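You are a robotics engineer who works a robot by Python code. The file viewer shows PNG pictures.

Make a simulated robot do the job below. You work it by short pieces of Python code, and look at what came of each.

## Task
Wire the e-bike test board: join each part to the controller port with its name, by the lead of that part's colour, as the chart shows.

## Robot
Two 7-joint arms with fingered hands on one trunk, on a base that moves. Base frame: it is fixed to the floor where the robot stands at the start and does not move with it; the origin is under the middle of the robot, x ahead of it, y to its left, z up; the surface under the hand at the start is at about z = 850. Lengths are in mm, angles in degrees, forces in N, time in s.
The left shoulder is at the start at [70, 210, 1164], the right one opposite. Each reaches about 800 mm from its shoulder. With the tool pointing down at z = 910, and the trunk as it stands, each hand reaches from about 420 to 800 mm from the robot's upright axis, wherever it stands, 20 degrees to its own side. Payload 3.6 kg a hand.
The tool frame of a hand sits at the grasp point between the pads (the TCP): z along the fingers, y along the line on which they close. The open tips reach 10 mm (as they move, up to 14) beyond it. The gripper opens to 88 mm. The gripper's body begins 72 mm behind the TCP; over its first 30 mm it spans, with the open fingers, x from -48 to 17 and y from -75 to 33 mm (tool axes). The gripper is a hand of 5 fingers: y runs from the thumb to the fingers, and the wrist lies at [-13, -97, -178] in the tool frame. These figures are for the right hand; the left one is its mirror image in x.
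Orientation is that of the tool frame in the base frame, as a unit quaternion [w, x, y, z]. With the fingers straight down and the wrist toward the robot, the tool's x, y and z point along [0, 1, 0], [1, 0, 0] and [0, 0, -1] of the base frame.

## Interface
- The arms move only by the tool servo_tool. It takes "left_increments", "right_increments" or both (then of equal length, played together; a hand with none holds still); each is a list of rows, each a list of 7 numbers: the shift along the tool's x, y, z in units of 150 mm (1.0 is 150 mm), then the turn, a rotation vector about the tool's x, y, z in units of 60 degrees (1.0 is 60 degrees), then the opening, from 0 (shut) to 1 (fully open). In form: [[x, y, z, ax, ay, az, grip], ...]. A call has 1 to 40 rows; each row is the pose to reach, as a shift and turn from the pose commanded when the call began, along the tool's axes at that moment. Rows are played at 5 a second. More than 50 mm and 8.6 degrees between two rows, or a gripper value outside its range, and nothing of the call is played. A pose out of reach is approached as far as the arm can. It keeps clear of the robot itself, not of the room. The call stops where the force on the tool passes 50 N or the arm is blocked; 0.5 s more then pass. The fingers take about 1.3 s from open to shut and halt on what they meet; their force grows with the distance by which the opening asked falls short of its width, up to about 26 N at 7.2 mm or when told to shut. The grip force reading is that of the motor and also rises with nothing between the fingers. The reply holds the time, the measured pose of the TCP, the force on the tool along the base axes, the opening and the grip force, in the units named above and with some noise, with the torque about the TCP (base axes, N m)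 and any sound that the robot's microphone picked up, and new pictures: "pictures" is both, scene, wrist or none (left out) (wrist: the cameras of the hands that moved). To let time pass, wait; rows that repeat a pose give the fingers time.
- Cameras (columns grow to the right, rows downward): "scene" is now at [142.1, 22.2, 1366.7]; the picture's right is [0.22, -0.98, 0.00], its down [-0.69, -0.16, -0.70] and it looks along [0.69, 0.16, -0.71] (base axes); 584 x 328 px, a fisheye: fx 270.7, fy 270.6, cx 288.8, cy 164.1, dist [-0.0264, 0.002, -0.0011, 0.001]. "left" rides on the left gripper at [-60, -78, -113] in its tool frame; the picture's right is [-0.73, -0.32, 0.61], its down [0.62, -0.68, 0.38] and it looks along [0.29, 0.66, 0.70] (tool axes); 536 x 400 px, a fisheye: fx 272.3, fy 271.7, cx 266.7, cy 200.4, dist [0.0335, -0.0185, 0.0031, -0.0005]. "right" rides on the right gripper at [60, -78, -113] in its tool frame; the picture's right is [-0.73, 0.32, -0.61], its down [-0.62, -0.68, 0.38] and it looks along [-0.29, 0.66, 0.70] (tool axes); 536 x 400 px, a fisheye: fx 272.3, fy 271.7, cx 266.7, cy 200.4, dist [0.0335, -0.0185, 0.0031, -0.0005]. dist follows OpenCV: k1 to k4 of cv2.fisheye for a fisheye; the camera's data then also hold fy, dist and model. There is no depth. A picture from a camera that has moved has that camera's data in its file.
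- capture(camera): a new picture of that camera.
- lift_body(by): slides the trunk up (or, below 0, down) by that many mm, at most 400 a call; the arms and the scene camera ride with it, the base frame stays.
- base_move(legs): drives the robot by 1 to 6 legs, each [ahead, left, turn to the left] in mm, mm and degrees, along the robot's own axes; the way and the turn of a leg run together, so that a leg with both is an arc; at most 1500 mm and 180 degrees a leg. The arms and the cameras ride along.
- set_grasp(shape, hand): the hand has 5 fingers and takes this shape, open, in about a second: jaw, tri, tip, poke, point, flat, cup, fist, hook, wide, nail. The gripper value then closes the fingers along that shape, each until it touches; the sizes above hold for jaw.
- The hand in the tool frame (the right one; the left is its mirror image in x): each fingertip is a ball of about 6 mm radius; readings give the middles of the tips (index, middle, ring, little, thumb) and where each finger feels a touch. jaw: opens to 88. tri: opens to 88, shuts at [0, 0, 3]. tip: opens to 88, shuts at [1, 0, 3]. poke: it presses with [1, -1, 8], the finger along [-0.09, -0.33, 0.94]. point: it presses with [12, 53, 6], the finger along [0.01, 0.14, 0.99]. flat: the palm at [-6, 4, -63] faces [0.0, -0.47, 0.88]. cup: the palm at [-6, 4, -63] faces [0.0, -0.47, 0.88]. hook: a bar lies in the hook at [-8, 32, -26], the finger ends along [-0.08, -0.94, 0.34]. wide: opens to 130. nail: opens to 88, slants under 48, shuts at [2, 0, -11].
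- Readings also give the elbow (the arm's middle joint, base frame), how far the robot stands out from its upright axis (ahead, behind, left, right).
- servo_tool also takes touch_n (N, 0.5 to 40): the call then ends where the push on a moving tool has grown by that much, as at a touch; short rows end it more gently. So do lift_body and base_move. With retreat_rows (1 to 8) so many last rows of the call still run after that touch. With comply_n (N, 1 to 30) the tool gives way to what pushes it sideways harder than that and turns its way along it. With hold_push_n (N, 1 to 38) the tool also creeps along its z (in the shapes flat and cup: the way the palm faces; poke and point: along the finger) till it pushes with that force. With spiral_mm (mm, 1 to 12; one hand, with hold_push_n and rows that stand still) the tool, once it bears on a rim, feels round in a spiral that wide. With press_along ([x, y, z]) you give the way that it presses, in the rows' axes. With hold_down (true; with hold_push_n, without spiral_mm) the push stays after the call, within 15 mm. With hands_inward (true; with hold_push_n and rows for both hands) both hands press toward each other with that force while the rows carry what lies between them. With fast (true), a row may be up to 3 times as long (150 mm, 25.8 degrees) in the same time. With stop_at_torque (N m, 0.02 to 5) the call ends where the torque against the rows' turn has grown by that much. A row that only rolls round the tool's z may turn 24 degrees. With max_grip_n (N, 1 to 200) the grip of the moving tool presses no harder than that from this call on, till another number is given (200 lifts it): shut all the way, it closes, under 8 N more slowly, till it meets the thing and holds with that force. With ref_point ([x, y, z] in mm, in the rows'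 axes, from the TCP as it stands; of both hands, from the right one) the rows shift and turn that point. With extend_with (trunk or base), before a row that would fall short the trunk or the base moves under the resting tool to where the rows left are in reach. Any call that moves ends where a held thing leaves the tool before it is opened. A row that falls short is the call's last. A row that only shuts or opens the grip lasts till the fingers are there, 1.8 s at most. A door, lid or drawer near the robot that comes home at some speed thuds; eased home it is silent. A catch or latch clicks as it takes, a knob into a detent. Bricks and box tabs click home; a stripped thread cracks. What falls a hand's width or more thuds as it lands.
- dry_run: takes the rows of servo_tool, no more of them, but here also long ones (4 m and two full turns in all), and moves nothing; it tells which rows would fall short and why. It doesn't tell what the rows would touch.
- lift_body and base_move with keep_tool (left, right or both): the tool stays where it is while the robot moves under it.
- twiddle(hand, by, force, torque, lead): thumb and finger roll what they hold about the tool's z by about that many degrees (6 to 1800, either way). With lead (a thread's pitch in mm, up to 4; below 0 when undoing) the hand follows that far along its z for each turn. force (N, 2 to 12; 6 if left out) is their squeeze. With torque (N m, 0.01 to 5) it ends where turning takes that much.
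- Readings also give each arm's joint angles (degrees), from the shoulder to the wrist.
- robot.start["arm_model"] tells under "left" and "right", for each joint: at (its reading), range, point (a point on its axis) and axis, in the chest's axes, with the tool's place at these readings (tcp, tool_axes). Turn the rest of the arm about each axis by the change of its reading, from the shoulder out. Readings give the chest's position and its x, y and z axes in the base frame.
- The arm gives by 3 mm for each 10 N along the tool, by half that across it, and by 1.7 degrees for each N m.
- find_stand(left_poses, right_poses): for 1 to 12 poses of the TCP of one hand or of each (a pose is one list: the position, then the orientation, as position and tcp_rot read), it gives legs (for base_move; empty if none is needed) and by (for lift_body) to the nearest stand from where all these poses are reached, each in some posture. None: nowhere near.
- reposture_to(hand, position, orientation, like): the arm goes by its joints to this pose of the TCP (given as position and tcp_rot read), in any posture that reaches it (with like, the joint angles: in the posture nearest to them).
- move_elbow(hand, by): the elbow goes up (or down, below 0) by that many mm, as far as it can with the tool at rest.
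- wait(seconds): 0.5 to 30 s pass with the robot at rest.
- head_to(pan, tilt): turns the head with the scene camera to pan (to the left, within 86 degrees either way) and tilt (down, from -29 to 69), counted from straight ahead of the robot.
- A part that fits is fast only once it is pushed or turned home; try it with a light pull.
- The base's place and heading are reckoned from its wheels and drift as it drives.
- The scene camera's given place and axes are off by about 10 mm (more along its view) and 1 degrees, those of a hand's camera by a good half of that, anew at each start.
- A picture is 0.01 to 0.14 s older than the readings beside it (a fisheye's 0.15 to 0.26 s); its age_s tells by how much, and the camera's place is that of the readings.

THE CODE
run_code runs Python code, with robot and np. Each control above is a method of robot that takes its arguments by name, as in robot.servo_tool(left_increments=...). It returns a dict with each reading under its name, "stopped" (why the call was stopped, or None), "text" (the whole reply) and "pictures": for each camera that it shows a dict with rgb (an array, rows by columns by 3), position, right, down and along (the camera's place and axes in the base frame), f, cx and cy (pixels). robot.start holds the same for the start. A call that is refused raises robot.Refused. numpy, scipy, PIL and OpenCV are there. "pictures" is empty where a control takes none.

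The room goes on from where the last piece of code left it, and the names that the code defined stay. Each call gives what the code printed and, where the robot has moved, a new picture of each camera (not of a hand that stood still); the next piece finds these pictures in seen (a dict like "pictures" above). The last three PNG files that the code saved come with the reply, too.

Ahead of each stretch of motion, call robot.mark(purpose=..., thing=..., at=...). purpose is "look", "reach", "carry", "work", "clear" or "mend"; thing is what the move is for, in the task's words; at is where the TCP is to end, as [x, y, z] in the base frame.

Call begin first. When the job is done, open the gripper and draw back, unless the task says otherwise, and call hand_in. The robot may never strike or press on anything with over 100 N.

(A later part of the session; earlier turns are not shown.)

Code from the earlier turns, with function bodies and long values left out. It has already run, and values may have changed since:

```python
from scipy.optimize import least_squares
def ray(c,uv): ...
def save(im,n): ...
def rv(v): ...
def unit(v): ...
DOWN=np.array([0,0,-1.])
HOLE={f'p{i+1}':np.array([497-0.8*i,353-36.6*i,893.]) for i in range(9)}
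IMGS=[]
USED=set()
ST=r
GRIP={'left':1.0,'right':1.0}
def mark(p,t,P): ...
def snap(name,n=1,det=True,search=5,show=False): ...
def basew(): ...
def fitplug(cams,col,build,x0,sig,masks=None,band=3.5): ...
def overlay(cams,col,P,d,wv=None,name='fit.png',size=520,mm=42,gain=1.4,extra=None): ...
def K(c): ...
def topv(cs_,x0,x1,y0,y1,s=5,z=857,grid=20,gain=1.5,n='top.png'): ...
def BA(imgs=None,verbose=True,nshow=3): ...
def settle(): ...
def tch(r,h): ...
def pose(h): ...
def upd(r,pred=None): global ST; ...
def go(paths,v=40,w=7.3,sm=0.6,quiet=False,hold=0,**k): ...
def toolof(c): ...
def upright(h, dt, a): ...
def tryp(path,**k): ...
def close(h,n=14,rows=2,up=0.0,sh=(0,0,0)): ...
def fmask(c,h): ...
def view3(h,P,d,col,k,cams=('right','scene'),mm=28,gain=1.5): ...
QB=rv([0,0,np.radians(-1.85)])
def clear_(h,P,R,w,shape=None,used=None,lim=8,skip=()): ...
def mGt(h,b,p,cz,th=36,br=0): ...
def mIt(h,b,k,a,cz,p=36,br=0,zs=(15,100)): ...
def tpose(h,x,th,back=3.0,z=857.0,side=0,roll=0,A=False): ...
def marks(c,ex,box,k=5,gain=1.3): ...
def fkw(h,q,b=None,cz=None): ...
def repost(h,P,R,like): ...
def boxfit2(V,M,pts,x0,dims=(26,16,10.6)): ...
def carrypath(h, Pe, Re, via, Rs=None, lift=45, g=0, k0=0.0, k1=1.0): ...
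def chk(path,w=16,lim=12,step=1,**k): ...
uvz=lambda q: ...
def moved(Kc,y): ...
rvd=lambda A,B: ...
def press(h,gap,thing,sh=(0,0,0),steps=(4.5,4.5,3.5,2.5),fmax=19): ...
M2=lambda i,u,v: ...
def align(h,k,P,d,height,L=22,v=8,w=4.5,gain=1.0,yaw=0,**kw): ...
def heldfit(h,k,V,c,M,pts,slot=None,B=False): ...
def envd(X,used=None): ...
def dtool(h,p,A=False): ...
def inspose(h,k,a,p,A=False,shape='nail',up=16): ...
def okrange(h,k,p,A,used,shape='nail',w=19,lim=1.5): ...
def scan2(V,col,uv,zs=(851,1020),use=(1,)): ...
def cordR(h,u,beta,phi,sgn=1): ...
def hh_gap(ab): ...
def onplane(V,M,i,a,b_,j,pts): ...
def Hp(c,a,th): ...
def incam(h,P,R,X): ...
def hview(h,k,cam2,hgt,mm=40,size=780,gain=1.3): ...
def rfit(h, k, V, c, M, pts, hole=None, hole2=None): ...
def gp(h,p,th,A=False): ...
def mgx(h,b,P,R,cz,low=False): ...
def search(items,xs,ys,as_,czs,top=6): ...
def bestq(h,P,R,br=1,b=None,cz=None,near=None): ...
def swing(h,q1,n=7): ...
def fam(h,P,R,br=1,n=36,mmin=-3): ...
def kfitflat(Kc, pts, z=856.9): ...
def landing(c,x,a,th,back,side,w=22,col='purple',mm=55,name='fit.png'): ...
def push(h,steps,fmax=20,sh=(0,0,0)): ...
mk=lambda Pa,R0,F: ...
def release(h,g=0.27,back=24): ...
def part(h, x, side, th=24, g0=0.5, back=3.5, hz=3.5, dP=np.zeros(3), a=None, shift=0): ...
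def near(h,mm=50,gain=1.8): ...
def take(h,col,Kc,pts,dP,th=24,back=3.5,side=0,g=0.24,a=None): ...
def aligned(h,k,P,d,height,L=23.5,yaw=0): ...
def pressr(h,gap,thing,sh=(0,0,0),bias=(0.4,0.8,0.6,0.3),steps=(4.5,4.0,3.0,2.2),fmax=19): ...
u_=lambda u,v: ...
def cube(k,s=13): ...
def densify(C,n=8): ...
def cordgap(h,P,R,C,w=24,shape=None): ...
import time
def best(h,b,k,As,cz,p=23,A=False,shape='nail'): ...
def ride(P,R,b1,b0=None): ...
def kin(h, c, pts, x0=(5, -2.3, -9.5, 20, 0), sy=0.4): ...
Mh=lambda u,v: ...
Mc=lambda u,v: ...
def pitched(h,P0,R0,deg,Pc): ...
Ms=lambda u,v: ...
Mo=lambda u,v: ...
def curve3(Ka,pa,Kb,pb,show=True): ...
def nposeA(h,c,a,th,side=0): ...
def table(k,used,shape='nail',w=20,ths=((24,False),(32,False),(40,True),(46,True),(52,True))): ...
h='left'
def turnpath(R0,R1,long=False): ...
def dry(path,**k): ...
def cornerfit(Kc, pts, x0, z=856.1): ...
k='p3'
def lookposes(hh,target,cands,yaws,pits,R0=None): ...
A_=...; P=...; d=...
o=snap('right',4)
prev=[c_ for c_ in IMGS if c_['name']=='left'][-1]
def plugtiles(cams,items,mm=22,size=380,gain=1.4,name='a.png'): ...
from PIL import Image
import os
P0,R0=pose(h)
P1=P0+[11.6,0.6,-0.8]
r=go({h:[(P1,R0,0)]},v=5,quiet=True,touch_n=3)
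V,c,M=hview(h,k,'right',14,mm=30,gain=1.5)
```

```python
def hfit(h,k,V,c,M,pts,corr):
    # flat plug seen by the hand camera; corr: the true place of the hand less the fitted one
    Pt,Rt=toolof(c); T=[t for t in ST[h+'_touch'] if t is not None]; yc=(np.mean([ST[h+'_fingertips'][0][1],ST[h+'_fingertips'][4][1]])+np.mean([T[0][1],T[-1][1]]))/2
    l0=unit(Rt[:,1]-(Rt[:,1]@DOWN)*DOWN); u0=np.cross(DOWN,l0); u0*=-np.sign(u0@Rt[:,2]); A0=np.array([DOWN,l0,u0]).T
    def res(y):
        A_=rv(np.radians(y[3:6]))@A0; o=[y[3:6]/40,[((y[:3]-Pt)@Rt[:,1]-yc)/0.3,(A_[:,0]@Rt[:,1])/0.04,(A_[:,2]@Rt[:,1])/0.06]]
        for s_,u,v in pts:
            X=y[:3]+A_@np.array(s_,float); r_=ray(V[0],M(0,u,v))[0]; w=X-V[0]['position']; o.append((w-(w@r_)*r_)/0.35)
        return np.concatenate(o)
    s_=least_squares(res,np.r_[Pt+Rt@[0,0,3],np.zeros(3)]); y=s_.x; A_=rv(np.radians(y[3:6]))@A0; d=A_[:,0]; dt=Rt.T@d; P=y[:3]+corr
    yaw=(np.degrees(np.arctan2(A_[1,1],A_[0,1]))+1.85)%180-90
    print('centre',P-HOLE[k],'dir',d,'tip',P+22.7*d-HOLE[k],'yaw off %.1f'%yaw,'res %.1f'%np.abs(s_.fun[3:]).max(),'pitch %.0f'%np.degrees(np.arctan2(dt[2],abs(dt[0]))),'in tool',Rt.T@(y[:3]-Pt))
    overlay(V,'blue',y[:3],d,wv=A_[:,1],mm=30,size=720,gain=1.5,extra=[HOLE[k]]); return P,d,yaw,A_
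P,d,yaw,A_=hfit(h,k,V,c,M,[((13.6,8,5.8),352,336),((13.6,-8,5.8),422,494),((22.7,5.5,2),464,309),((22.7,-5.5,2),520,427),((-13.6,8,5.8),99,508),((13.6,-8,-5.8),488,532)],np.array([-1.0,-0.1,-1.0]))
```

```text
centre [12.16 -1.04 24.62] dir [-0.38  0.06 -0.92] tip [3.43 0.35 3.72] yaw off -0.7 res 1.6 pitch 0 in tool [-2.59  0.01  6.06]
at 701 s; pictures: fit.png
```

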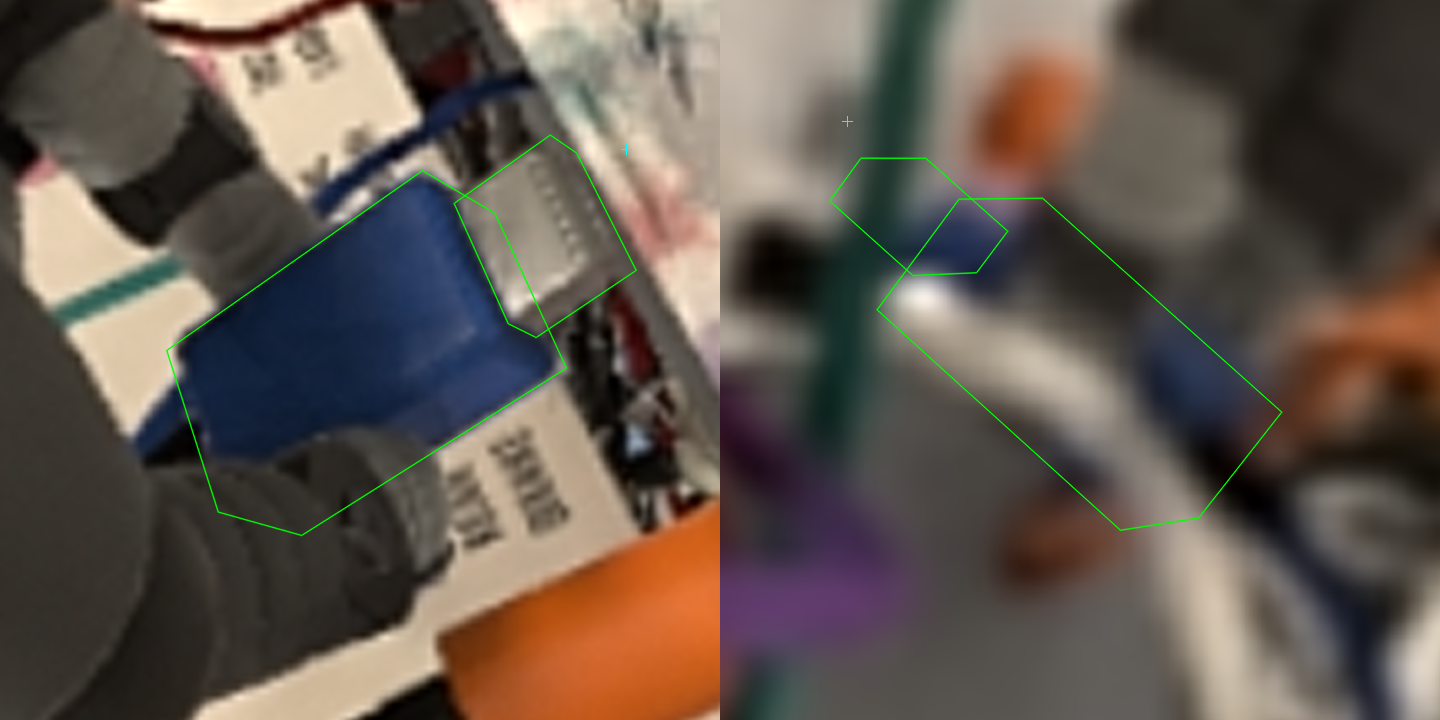

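```python
P0,R0=pose(h); sh=np.array([-1.5,-0.5,0]); mark('work','blue plug into port 3',P0+[-12,0,-12])
r=go({h:[(P0+sh+1.5*d,R0,0),(P0+sh+7.5*d,R0,0)]},v=1.8,sm=0.3,hold=1,quiet=True,touch_n=2.8); settle(); print(r['stopped'],r[h+'_force'],ST['left_mean force'],pose(h)[0]-P0); tch(ST,h)
V,c,M=hview(h,k,'right',14,mm=30,gain=1.5)
```

```text
t 702.8 stopped: stopped in row 7 (left hand): the force on the tool changed by as much as was asked; the commanded pose now lies on the row's line, as far along as the tool got | base [72.3, 79.7, -21.8] chest z 1324.8
  >> left_touch [[0.0, 8.5, 3.4], None, None, None, [0.7, -8.8, 1.4]]
  >> left joints allow a turn about the tool's z of [110.0, -30.0]
  >> stopped in row 7 (left hand) the force on the tool changed by as much as was asked; the commanded pose now lies on the row's line, as far along as the tool got
  left [500.89 278.5  920.  ] F [-0.1, -0.8, 0.4] w 11.7 gf 18.2 q [  45   82 -125  114  -90  -57   73]
stopped in row 7 (left hand): the force on the tool changed by as much as was asked; the commanded pose now lies on the row's line, as far along as the tool got [-0.1, -0.8, 0.4] [0.36, 0.39, -0.03] [-3.56  1.07 -6.4 ]
   w 12.2 gf 11.9 tips [-0.2, 11.7, 3.2] [0.0, -13.4, 1.7] touch [[0.2, 9.3, 3.2], None, None, None, [-0.1, -9.0, 1.9]]
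[498.15 279.32 922.21] [500.86 278.41 920.06] [] 1
at 703 s; pictures: scene, left, fit.png
```

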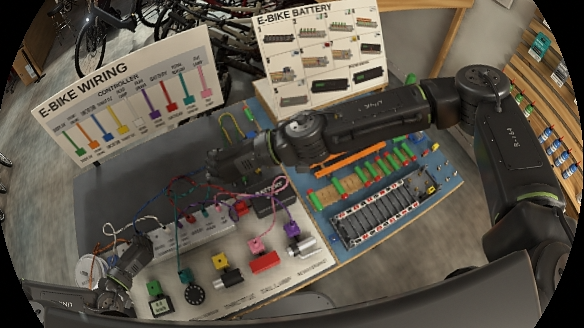

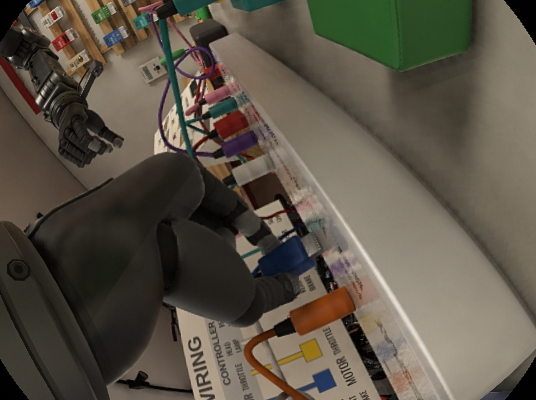

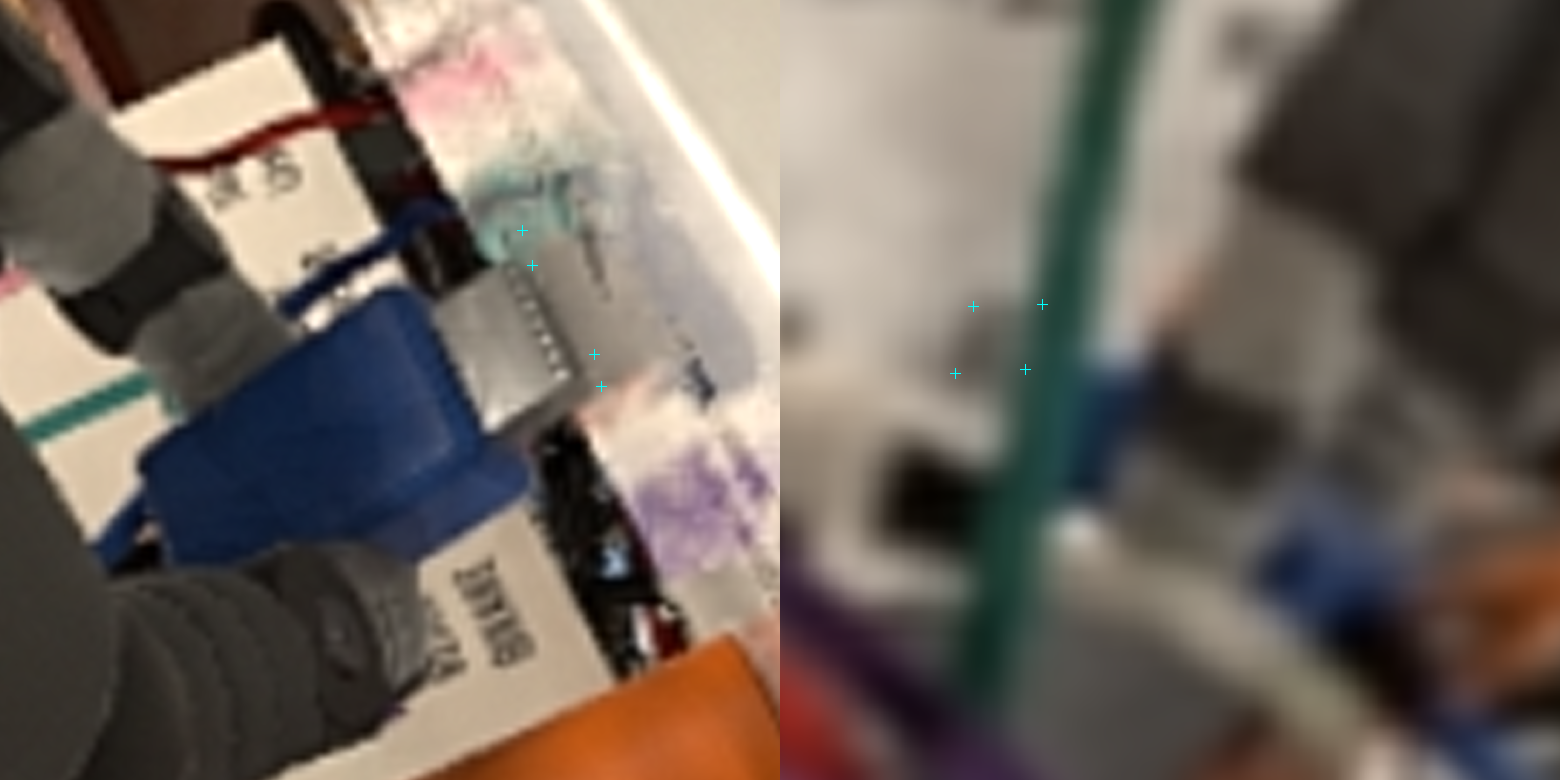

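```python
def landoff(c_,items=(('p2','orange'),('p6','purple'),('p7','red'))):
    # apparent shift of seated plugs, across the line of sight (up, sideways)
    Kc_=K(c_); o=[]
    for k_,col in items:
        C=HOLE[k_]+[0,0,13.9]; v=unit((C-Kc_['position'])*[1,1,0]); l=np.cross([0,0,1.],v)
        x,e=fitplug([Kc_],col,lambda x:(C+x[0]*l+[0,0,x[1]],DOWN,QB[:,1]),np.zeros(2),(3,3),masks=[fmask(c_,c_['name'])]); o.append((x,l,e))
    return o
ref=landoff(prev); cur=landoff(c)
for a,b_ in zip(ref,cur): print(a[0],b_[0],'diff',b_[0]-a[0],'l',b_[1],round(b_[2],2))
plugtiles([K(prev),K(c)],[('p2','orange'),('p5','white'),('p6','purple')],size=450); os.remove('tmp.png')
```

```text
[-0.17 -0.25] [0.21 0.91] diff [0.38 1.16] l [ 0.31  0.95 -0.  ] 0.15
[-0.12  0.66] [-0.39  2.34] diff [-0.27  1.68] l [ 0.84  0.54 -0.  ] 0.24
[0.89 0.23] [0.41 1.48] diff [-0.48  1.25] l [ 0.88  0.47 -0.  ] 0.15
at 703 s; pictures: a.png
```

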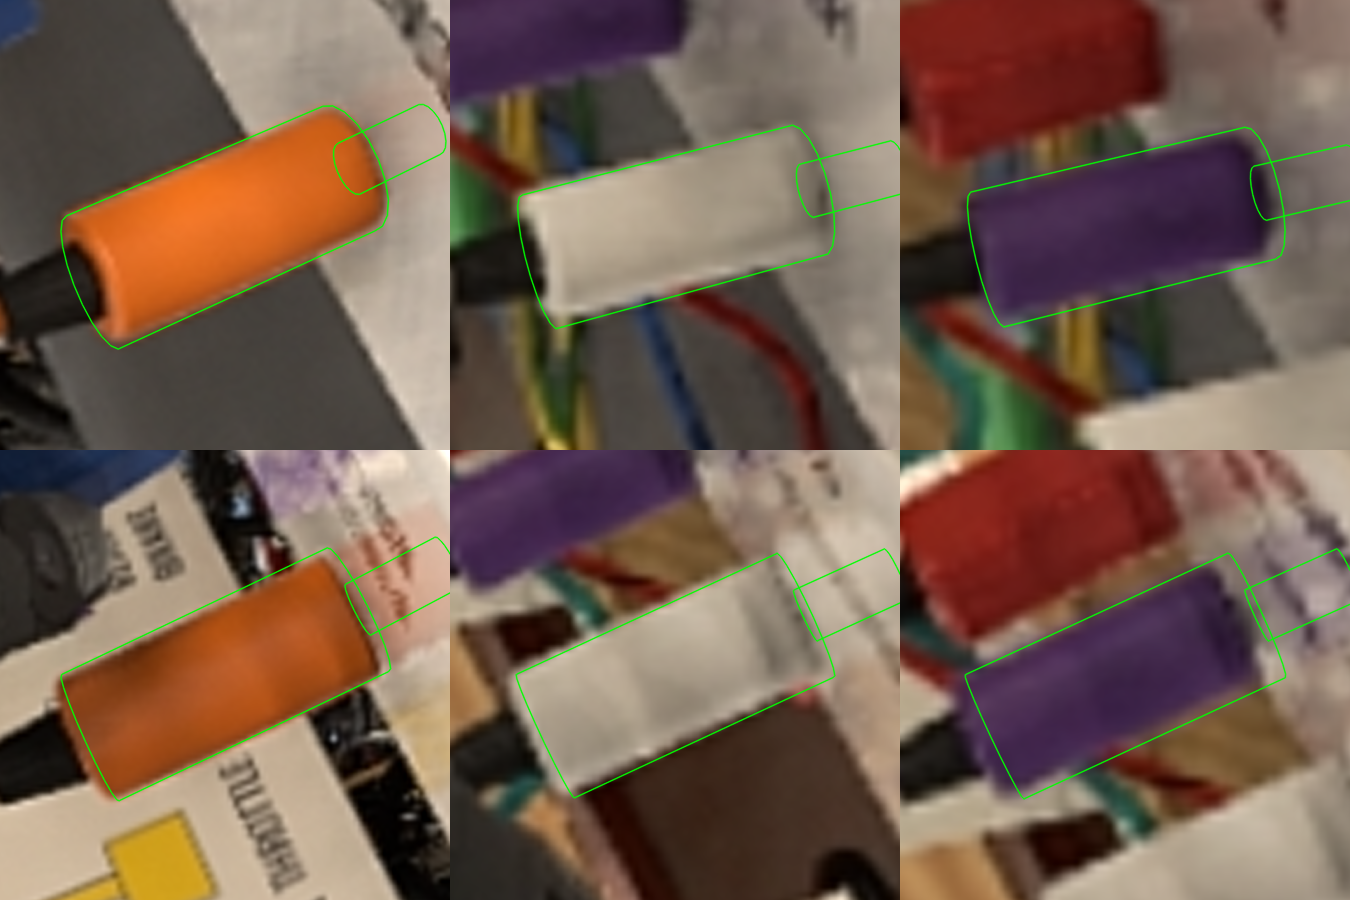

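```python
P,d,yaw,A_=hfit(h,k,V,c,M,[((13.6,8,5.8),399,282),((13.6,-8,5.8),469,447),((22.7,5.5,2),512,256),((22.7,-5.5,2),570,380),((-13.6,8,5.8),134,463),((13.6,-8,-5.8),534,487)],np.array([0.73,-0.5,-1.7]))
P0,R0=pose(h); print(clear_(h,P0+[-2,0.4,0.4],R0,12,lim=9))
```

```text
centre [ 8.46 -0.33 19.51] dir [-0.38  0.06 -0.92] tip [-0.07  1.04 -1.48] yaw off -0.5 res 1.9 pitch 1 in tool [-2.15 -0.17  5.68]
[(0.7, 'plug_p2', 'th2'), (7.2, 'part_white', 'cam')]
at 703 s; pictures: fit.png
```

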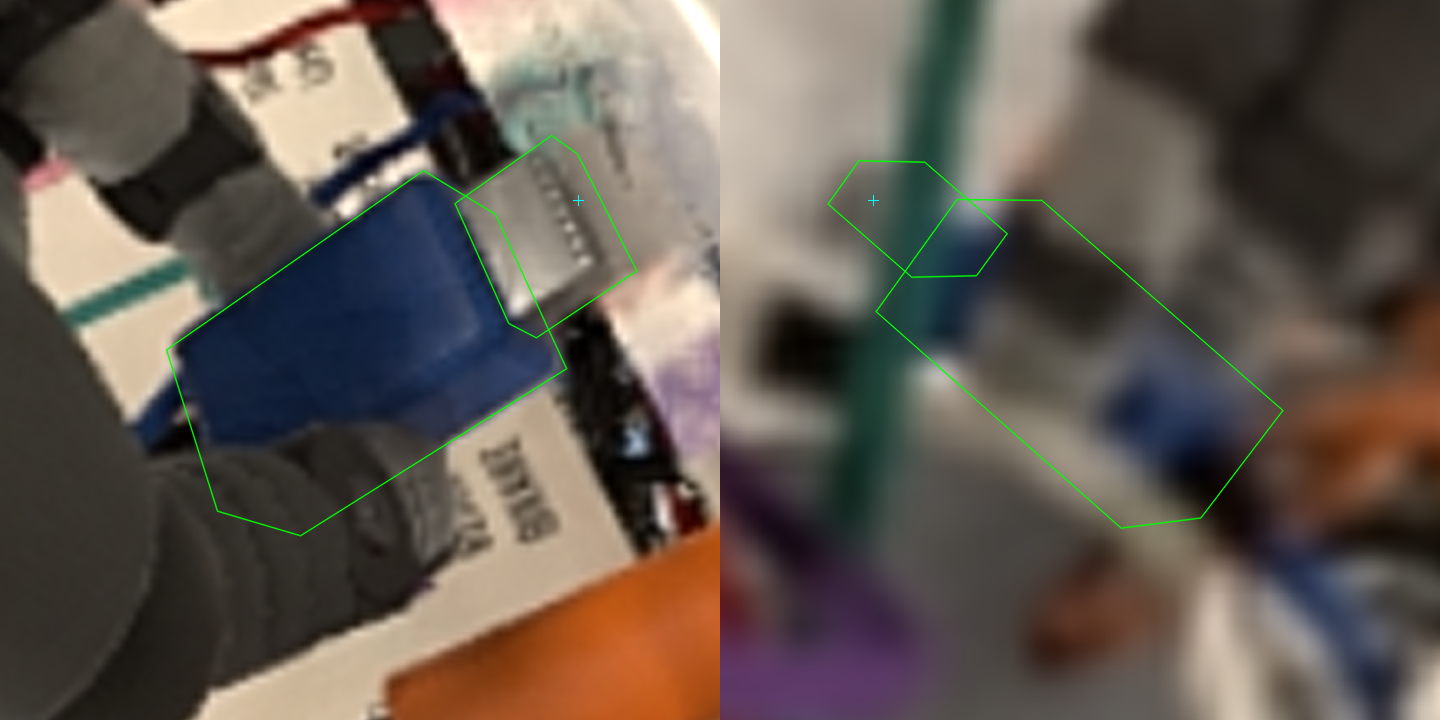

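```python
P0,R0=pose(h); Cc=P0+R0@np.array([-2.2,-0.2,5.7]); Q_=rv([np.radians(-2.5),0,0]); P1=Cc+Q_@(P0-Cc); R1=Q_@R0
r=go({h:[(P1+[-0.8,0,-0.7],R1,0),(P1+[-4.6,0.1,-0.6],R1,0)]},v=1.5,w=1.5,sm=0.3,hold=1,quiet=True,touch_n=5); settle(); print(r['stopped'],r[h+'_force'],ST['left_mean force'],pose(h)[0]-P0); tch(ST,h)
V,c,M=hview(h,k,'right',14,mm=30,gain=1.5)
```

```text
None [1.5, -0.5, 3.2] [1.17, 0.32, 2.58] [-4.43  0.02 -0.33]
   w 10.6 gf 26.0 tips [-1.1, 11.6, 3.4] [1.4, -12.9, 1.8] touch [[-0.4, 9.1, 2.4], None, None, None, [1.2, -8.8, 1.6]]
[496.35 280.27 922.04] [496.43 278.43 919.73] [] 1
at 705 s; pictures: scene, left, fit.png
```

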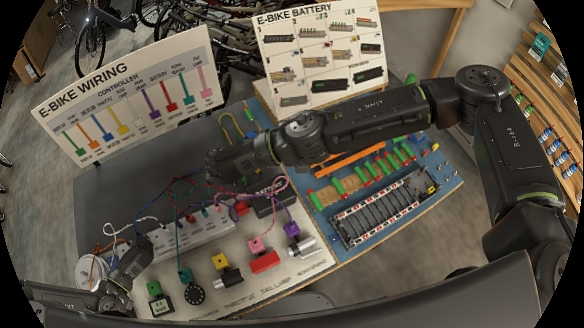

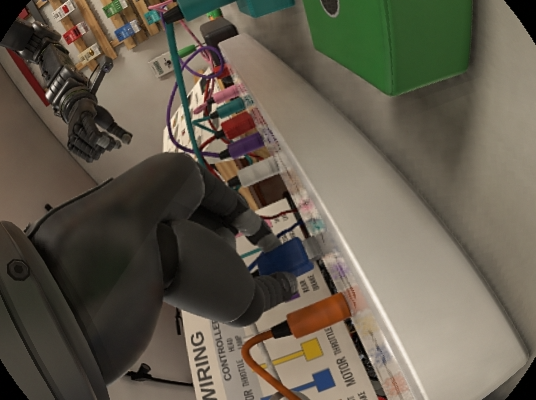

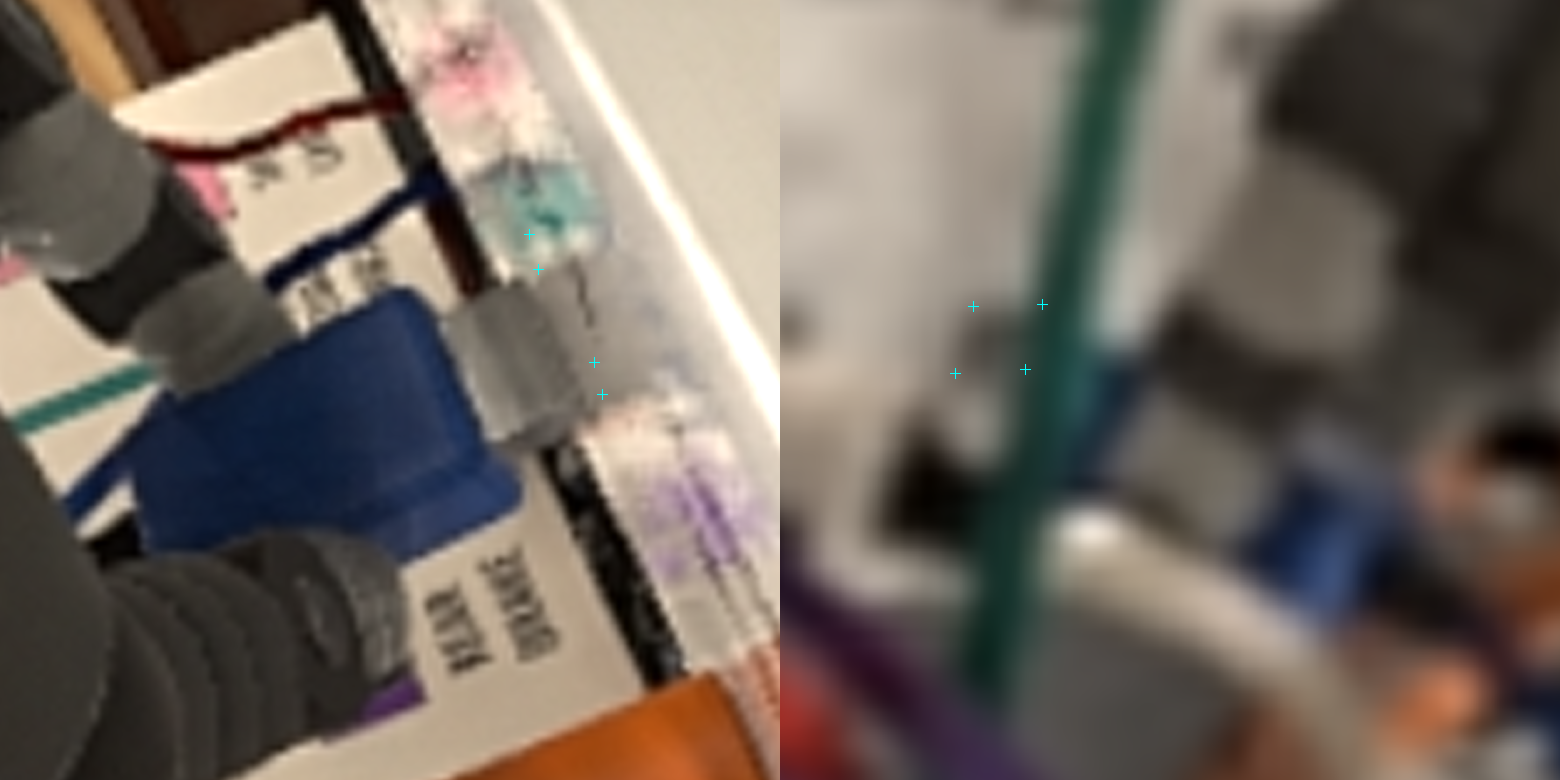

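```python
P0,R0=pose(h); Cc=P0+R0@np.array([0,-0.5,3.]); P1,R1=pitched(h,P0,R0,3,Cc)
r=go({h:[(P1+[-5.0,0,-0.9],R1,0)]},v=1.5,w=1.5,sm=0.3,hold=1,quiet=True,touch_n=6); settle(); print(r['stopped'],r[h+'_force'],ST['left_mean force'],pose(h)[0]-P0); tch(ST,h)
V,c,M=hview(h,k,'right',14,mm=30,gain=1.5)
cur=landoff(c)
def corrof(ref,cur):
    A=np.array([b_[1][:2] for b_ in cur]); y=np.array([b_[0][0]-a[0][0] for a,b_ in zip(ref,cur)]); z=np.mean([b_[0][1]-a[0][1] for a,b_ in zip(ref,cur)])
    xy=np.linalg.solve(A.T@A+0.02*np.eye(2),A.T@y); return -np.r_[xy,z]
corr=corrof(ref,cur)+[-0.09,0.18,-0.39]; print(corr)
```

```text
None [3.1, 0.5, 3.3] [2.58, 0.4, 3.8] [-4.41 -0.07  0.17]
   w 10.2 gf 25.8 tips [-1.1, 11.6, 3.4] [1.4, -12.9, 1.8] touch [[-0.2, 9.2, 3.5], None, None, None, [0.5, -8.4, 1.9]]
[490.33 279.61 921.95] [492.02 278.36 919.91] [] 1
[-0.84 -0.41 -2.81]
at 709 s; pictures: scene, left, fit.png
```

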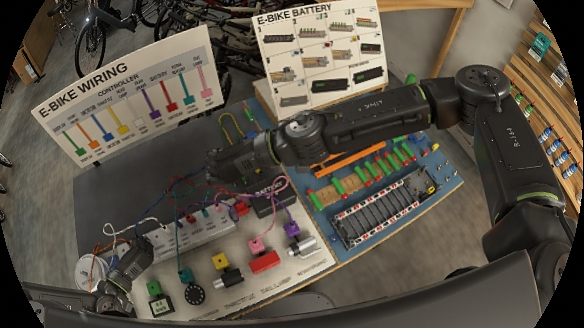

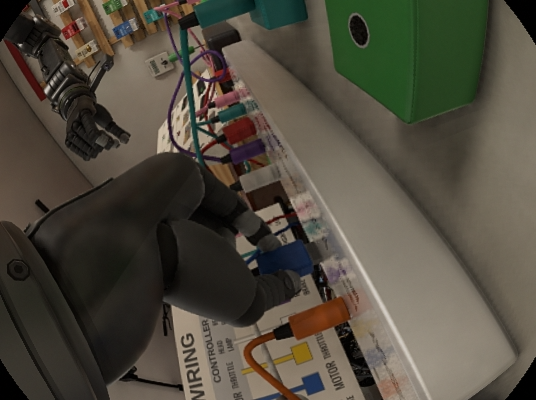

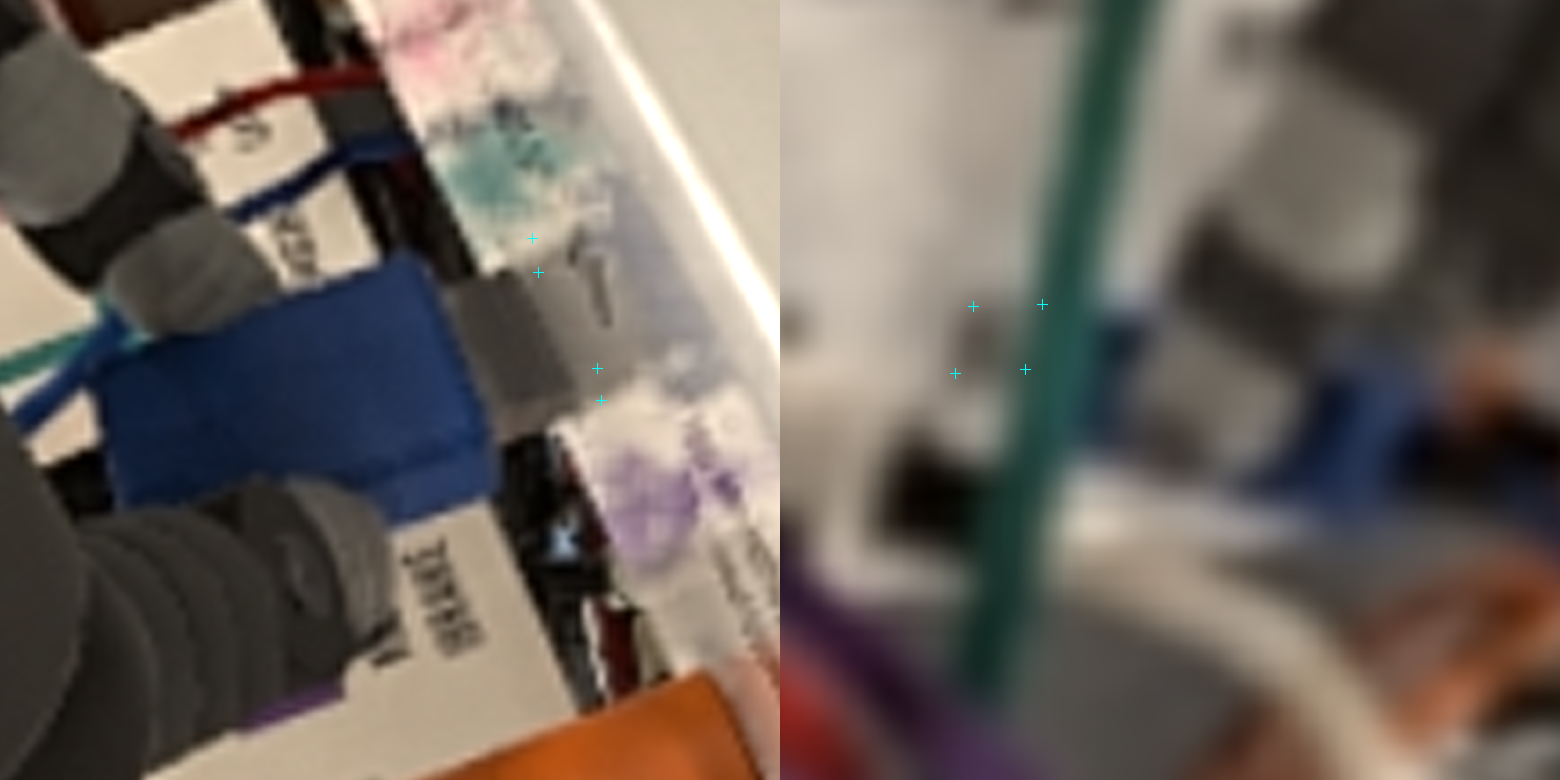

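```python
P,d,yaw,A_=hfit(h,k,V,c,M,[((13.6,8,5.8),416,250),((13.6,-8,5.8),483,425),((-13.6,8,5.8),96,360),((13.6,-8,-5.8),503,497),((17,5.5,2),490,274)],corr)
```

```text
centre [-0.99 -0.23 18.82] dir [-0.05  0.08 -1.  ] tip [-2.1   1.62 -3.78] yaw off 0.6 res 3.0 pitch 23 in tool [-1.29 -0.02  5.44]
at 709 s; pictures: fit.png
```

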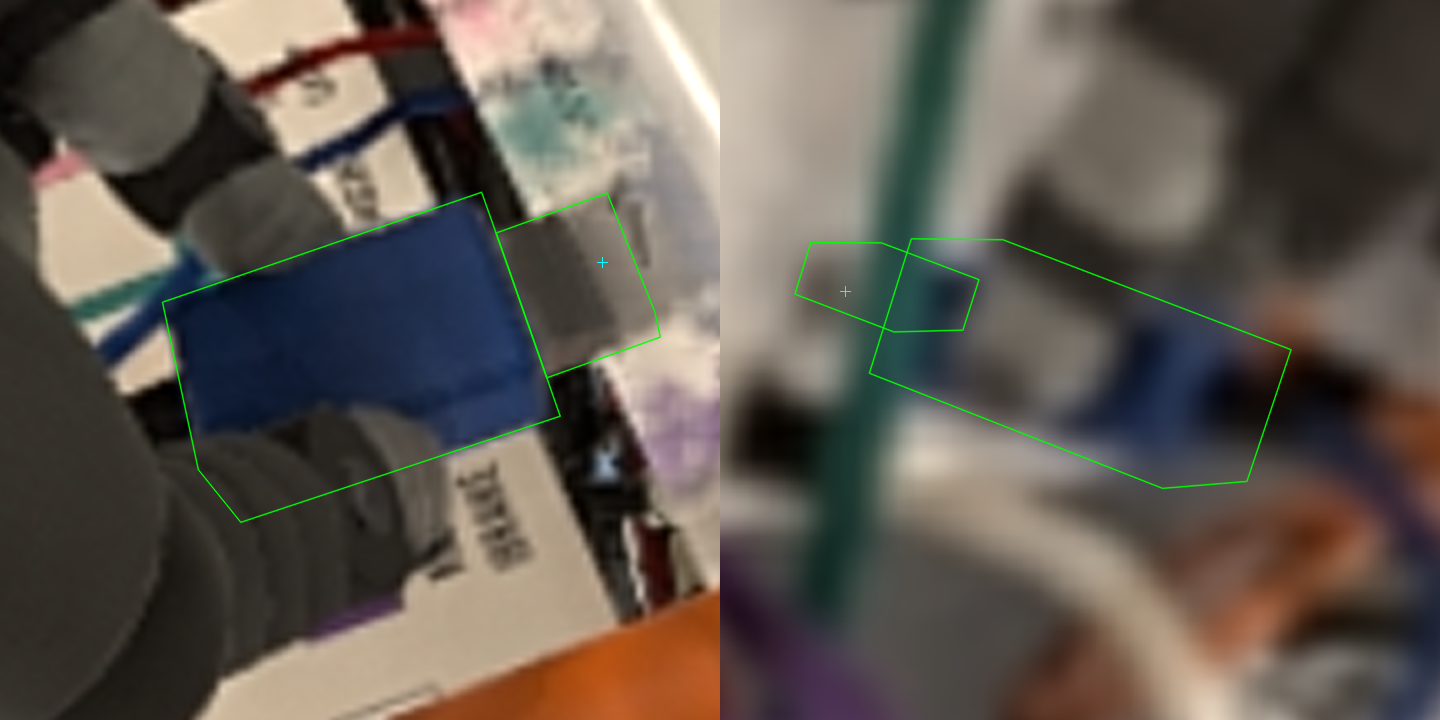

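```python
print(pose(h)[1])
sn=push(h,(3.0,),fmax=17,sh=(1.1,0.2,0))
for st in (2.8,2.4):
    if not sn: F=np.array(ST[h+'_force']); sn=push(h,(st,),fmax=20,sh=np.r_[np.clip(F[:2]*0.3,-0.7,0.7),0])
if sn: push(h,(2.2,),fmax=17)
V,c,M=view3(h,HOLE[k]+[0,0,13.6],DOWN,'blue',k,cams=('right',),gain=1.6)
```

```text
[[ 0.44 -0.06  0.9 ]
 [ 0.01 -1.   -0.07]
 [ 0.9   0.04 -0.43]]
  push [491.6 278.6 918.9] F [0.7 1.4 7.2] w 10.6 thumb [-0.8, -11.7, 2.4]  
  push [492.7 278.2 915.9] F [ 0.5  0.6 10.5] w 10.6 thumb [-0.7, -12.0, 2.8]  
  push [492.5 278.6 913.9] F [0.6 1.  8.9] w 10.7 thumb [-0.7, -12.0, 2.8] SNAP 
  push [491.3 278.1 911.5] F [-0.2  0.1 11.4] w 10.7 thumb [-0.7, -12.0, 2.8]  
   w 10.7 gf 25.9 tips [0.5, 12.0, 3.0] [-0.7, -12.0, 2.8] touch [[0.0, 8.9, 2.9], None, None, None, [0.6, -8.8, 1.8]]
holes [0, 0]
at 714 s; pictures: scene, left, fit.png
```

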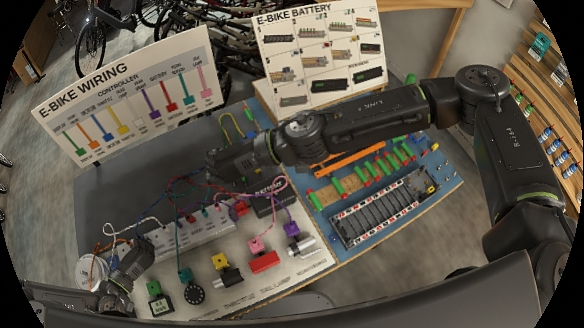

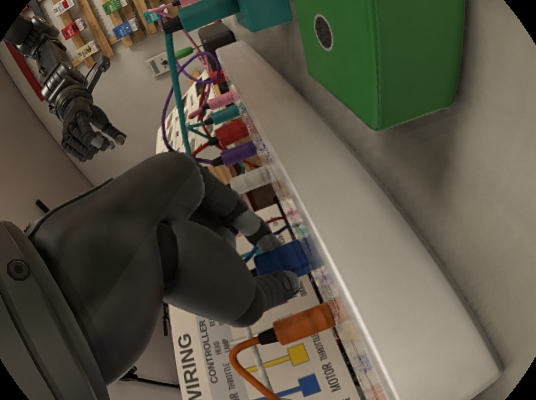

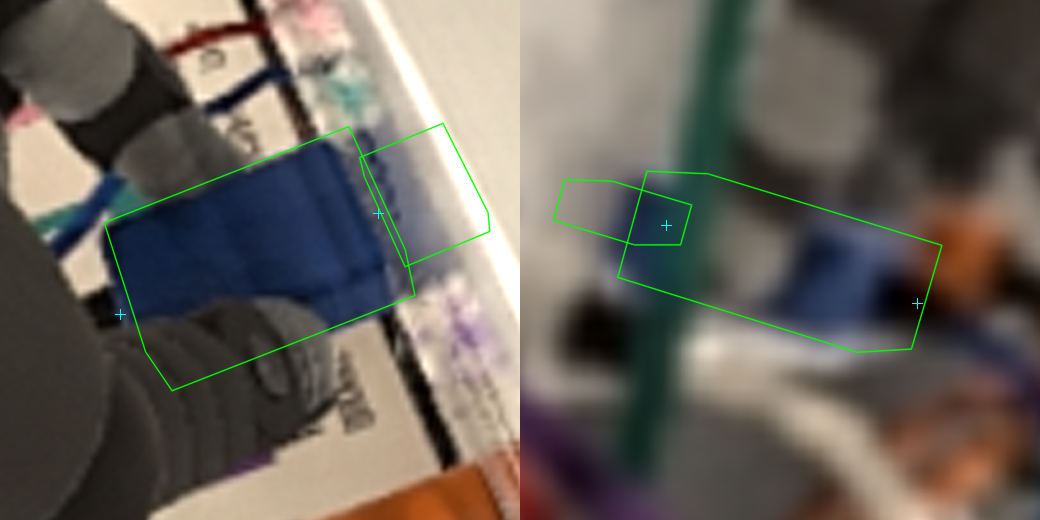

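```python
USED.add('p3')
P0,R0=pose(h); print(clear_(h,P0,R0,23,lim=9,skip=('plug_p3',)))
release(h,0.25,22)
P0,R0=pose(h); P1=P0-R0[:,2]*20+[0,0,5]; P2=P0-R0[:,2]*28+[0,-3,45]; R3=pitched(h,P0,R0,10,P0)[1]; P3=P0+[-12,-15,100]
print([clear_(h,Pq,R0,23,lim=8,skip=('plug_p3',)) for Pq in (P1,P2)])
Pr0,Rr0=pose('right'); print(Pr0)
pl=[(P1,R0,0.25),(P2,R0,0.25),(P3,R3,0.25)]
if tryp({h:pl},v=16):
    mark('clear','seated blue plug',P3); r=go({h:pl},v=16); settle()
o=snap('right',4); c=snap(h,2); s=snap('scene',6); BA(verbose=False)
overlay([K(o)],None,np.array([690,-40,855.]),DOWN,mm=150,size=800,gain=1.7,name='a.png')
```

```text
[(0.5, 'part_white', 'cam'), (2.2, 'plug_p2', 'th1'), (4.8, 'ctrl', 'th1')]
   w 22.4 gf 0.0 tips [0.3, 16.3, 4.6] [0.6, -17.6, 2.0] touch None
   F [0.1, 0.1, 0.3] None
[[], []]
[ 510.05   21.08 1061.9 ]
10 rows every row is in reach
t 718.0 stopped: None | base [72.3, 79.7, -21.8] chest z 1324.9
  >> left joints allow a turn about the tool's z of [20.0, -50.0]
  left [ 481.97  263.8  1012.6 ] F [0.4, 0.1, 0.1] w 22.5 gf 0.1 q [  48  104 -113  137  -81  -30   73]
at 719 s; pictures: scene, left, a.png
```

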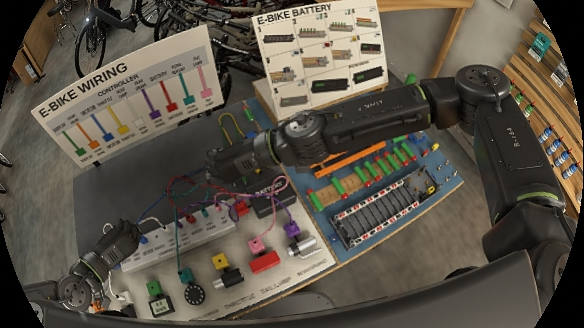

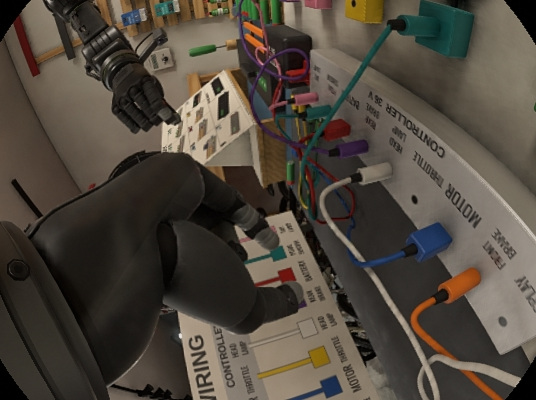

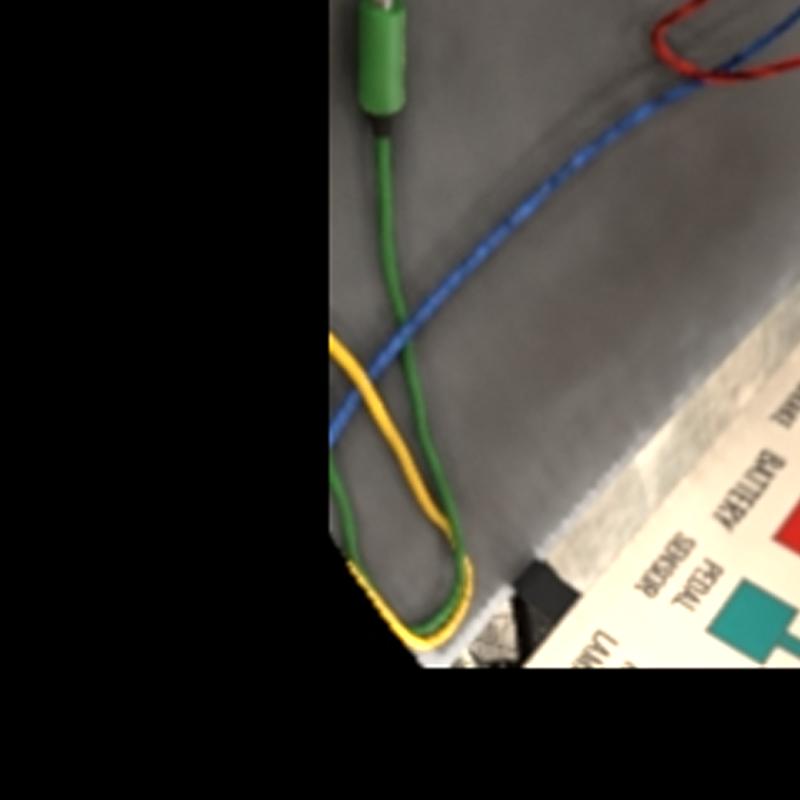

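```python
Pr1=np.array([400,-170,1065.]); Rr1=rv([0,0,np.radians(0)])@Rr0
print(round(mgx('right',basew(),Pr1,Rr1,1324,True)))
pr=[(Pr1,Rr1,GRIP['right'])]
if tryp({'right':pr},v=32):
    mark('clear','room for the left hand',Pr1); r=go({'right':pr},v=32); settle()
s=snap('scene',10); o=snap('right',4); BA(verbose=False); topv([s],520,840,-180,120,s=3.2,z=855,n='a.png',gain=1.8)
overlay([K(o)],None,np.array([680,-70,855.]),DOWN,mm=150,size=800,gain=1.7,name='b.png')
```

```text
21
10 rows every row is in reach
t 721.0 stopped: None | base [72.3, 79.7, -21.8] chest z 1323.4
  >> right joints allow a turn about the tool's z of [180.0, -110.0]
  right [ 400.24 -169.81 1065.18] F [0.5, 0.5, -0.4] w 25.0 gf 0.1 q [  88   69 -122  122  -15   25    2]
at 722 s; pictures: scene, right, a.png, b.png
```

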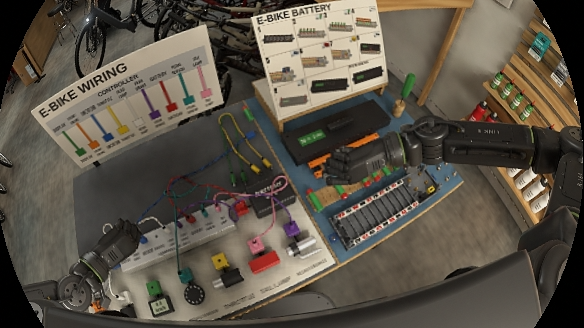

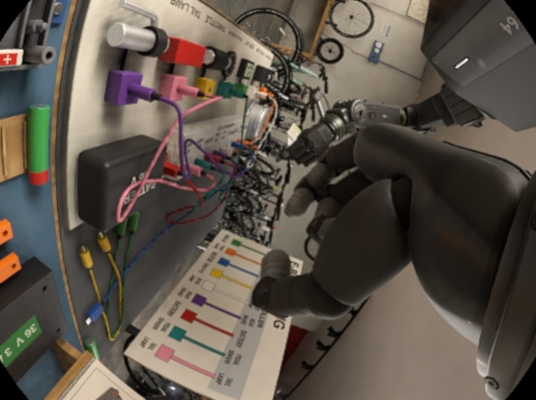

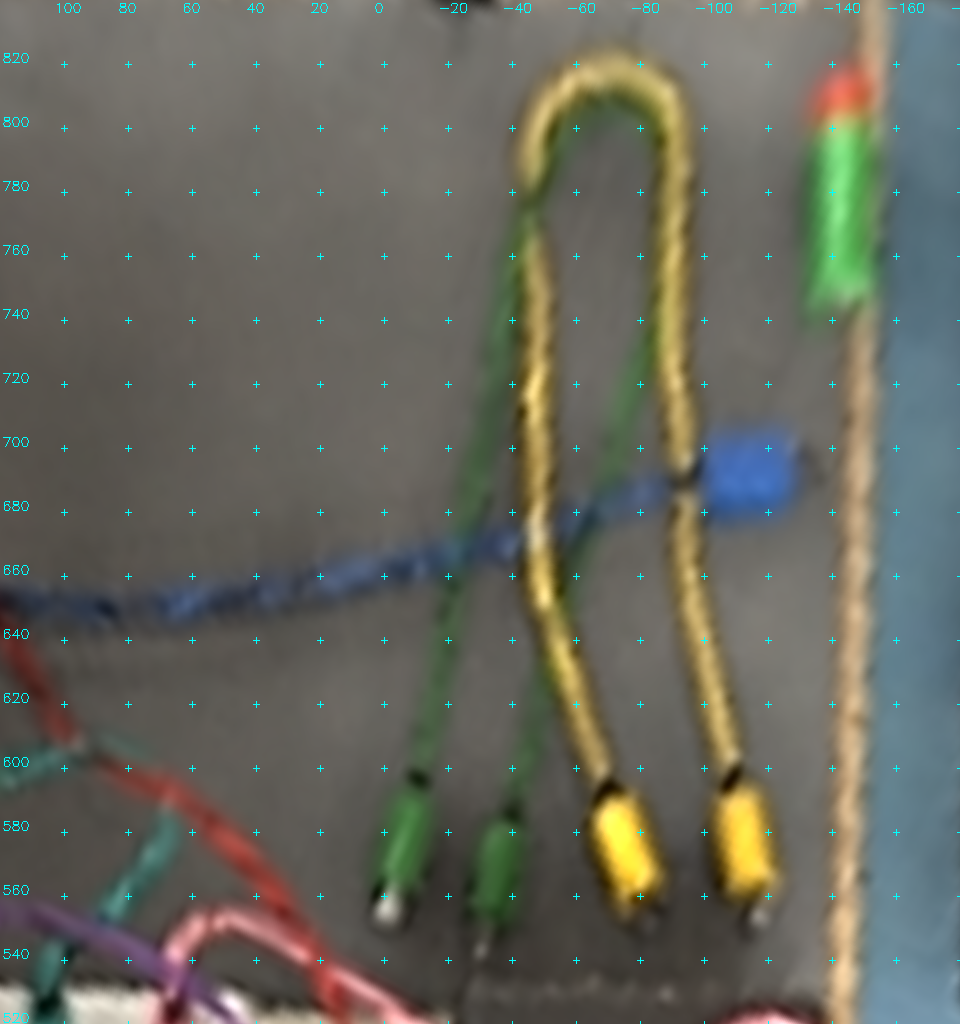

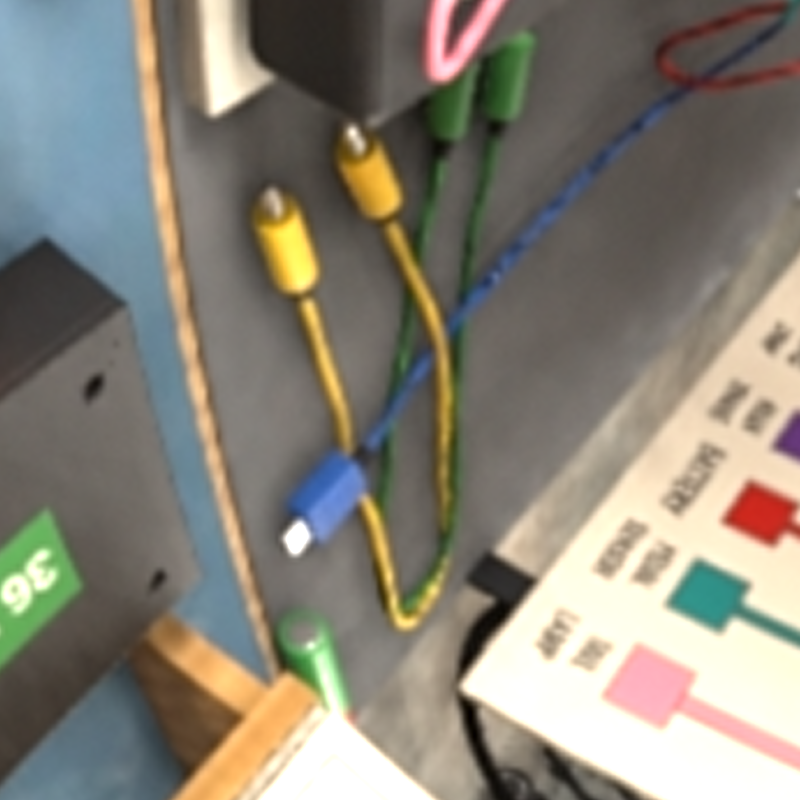

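```python
t0=time.time()
def rawpose(h,k,a,p,A,up=16.5,tilt=0):
    R=upright(h,dtool(h,p,A),a); return HOLE[k]+[0,0,up]-R@np.array([0,-.5,3.]),R
for hh in ('left','right'):
    for A in (False,True):
        for a in (-1.85,178.15):
            o_=[]
            for p in (25,35,45,55,65,75,85):
                P,R=rawpose(hh,'blue',a,p,A); c_=clear_(hh,P,R,13,'tip',USED-{'blue'},lim=30,skip=('Sblue',)); o_.append('%d: %s'%(p,'%.0f %s/%s'%c_[0] if c_ else 'free'))
            print(hh,'A' if A else 'B',a,' | '.join(o_))
print(HOLE['blue'],time.time()-t0)
```

```text
left B -1.85 25: -12 motor/th2 | 35: -11 motor/th2 | 45: -9 motor/th2 | 55: -8 motor/th2 | 65: -6 motor/th2 | 75: -6 motor/th2 | 85: -4 motor/th2
left B 178.15 25: 6 motor/idx2 | 35: 6 motor/idx2 | 45: 6 motor/idx2 | 55: 5 motor/idx2 | 65: 4 motor/idx2 | 75: 3 motor/idx2 | 85: 2 motor/idx2
left A -1.85 25: -13 plug_white/palm2 | 35: -11 motor/mid | 45: -7 motor/mid | 55: -5 motor/ring | 65: -2 motor/ring | 75: -1 motor/idx2 | 85: 0 motor/idx2
left A 178.15 25: 4 motor/th2 | 35: 2 motor/th2 | 45: 1 motor/th2 | 55: 0 motor/th2 | 65: -1 motor/th2 | 75: -2 motor/th2 | 85: -3 motor/th2
right B -1.85 25: -15 motor/idx3 | 35: -11 motor/idx2 | 45: -9 motor/idx2 | 55: -7 motor/idx2 | 65: -6 motor/idx2 | 75: -4 motor/idx2 | 85: -3 motor/idx2
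right B 178.15 25: 4 motor/th2 | 35: 4 motor/th2 | 45: 3 motor/th2 | 55: 2 motor/th2 | 65: 1 motor/th2 | 75: -0 motor/th2 | 85: -2 motor/th2
right A -1.85 25: -10 motor/th2 | 35: -9 motor/th2 | 45: -7 motor/th2 | 55: -6 motor/th2 | 65: -5 motor/th2 | 75: -4 motor/th2 | 85: -3 motor/th2
right A 178.15 25: 4 motor/idx2 | 35: 4 motor/idx2 | 45: 2 motor/idx2 | 55: 1 motor/idx2 | 65: 0 motor/idx2 | 75: -1 motor/idx2 | 85: -2 motor/idx2
[488.71 403.3  884.97] 0.27630162239074707
at 722 s; pictures: none, as the robot has not moved
```

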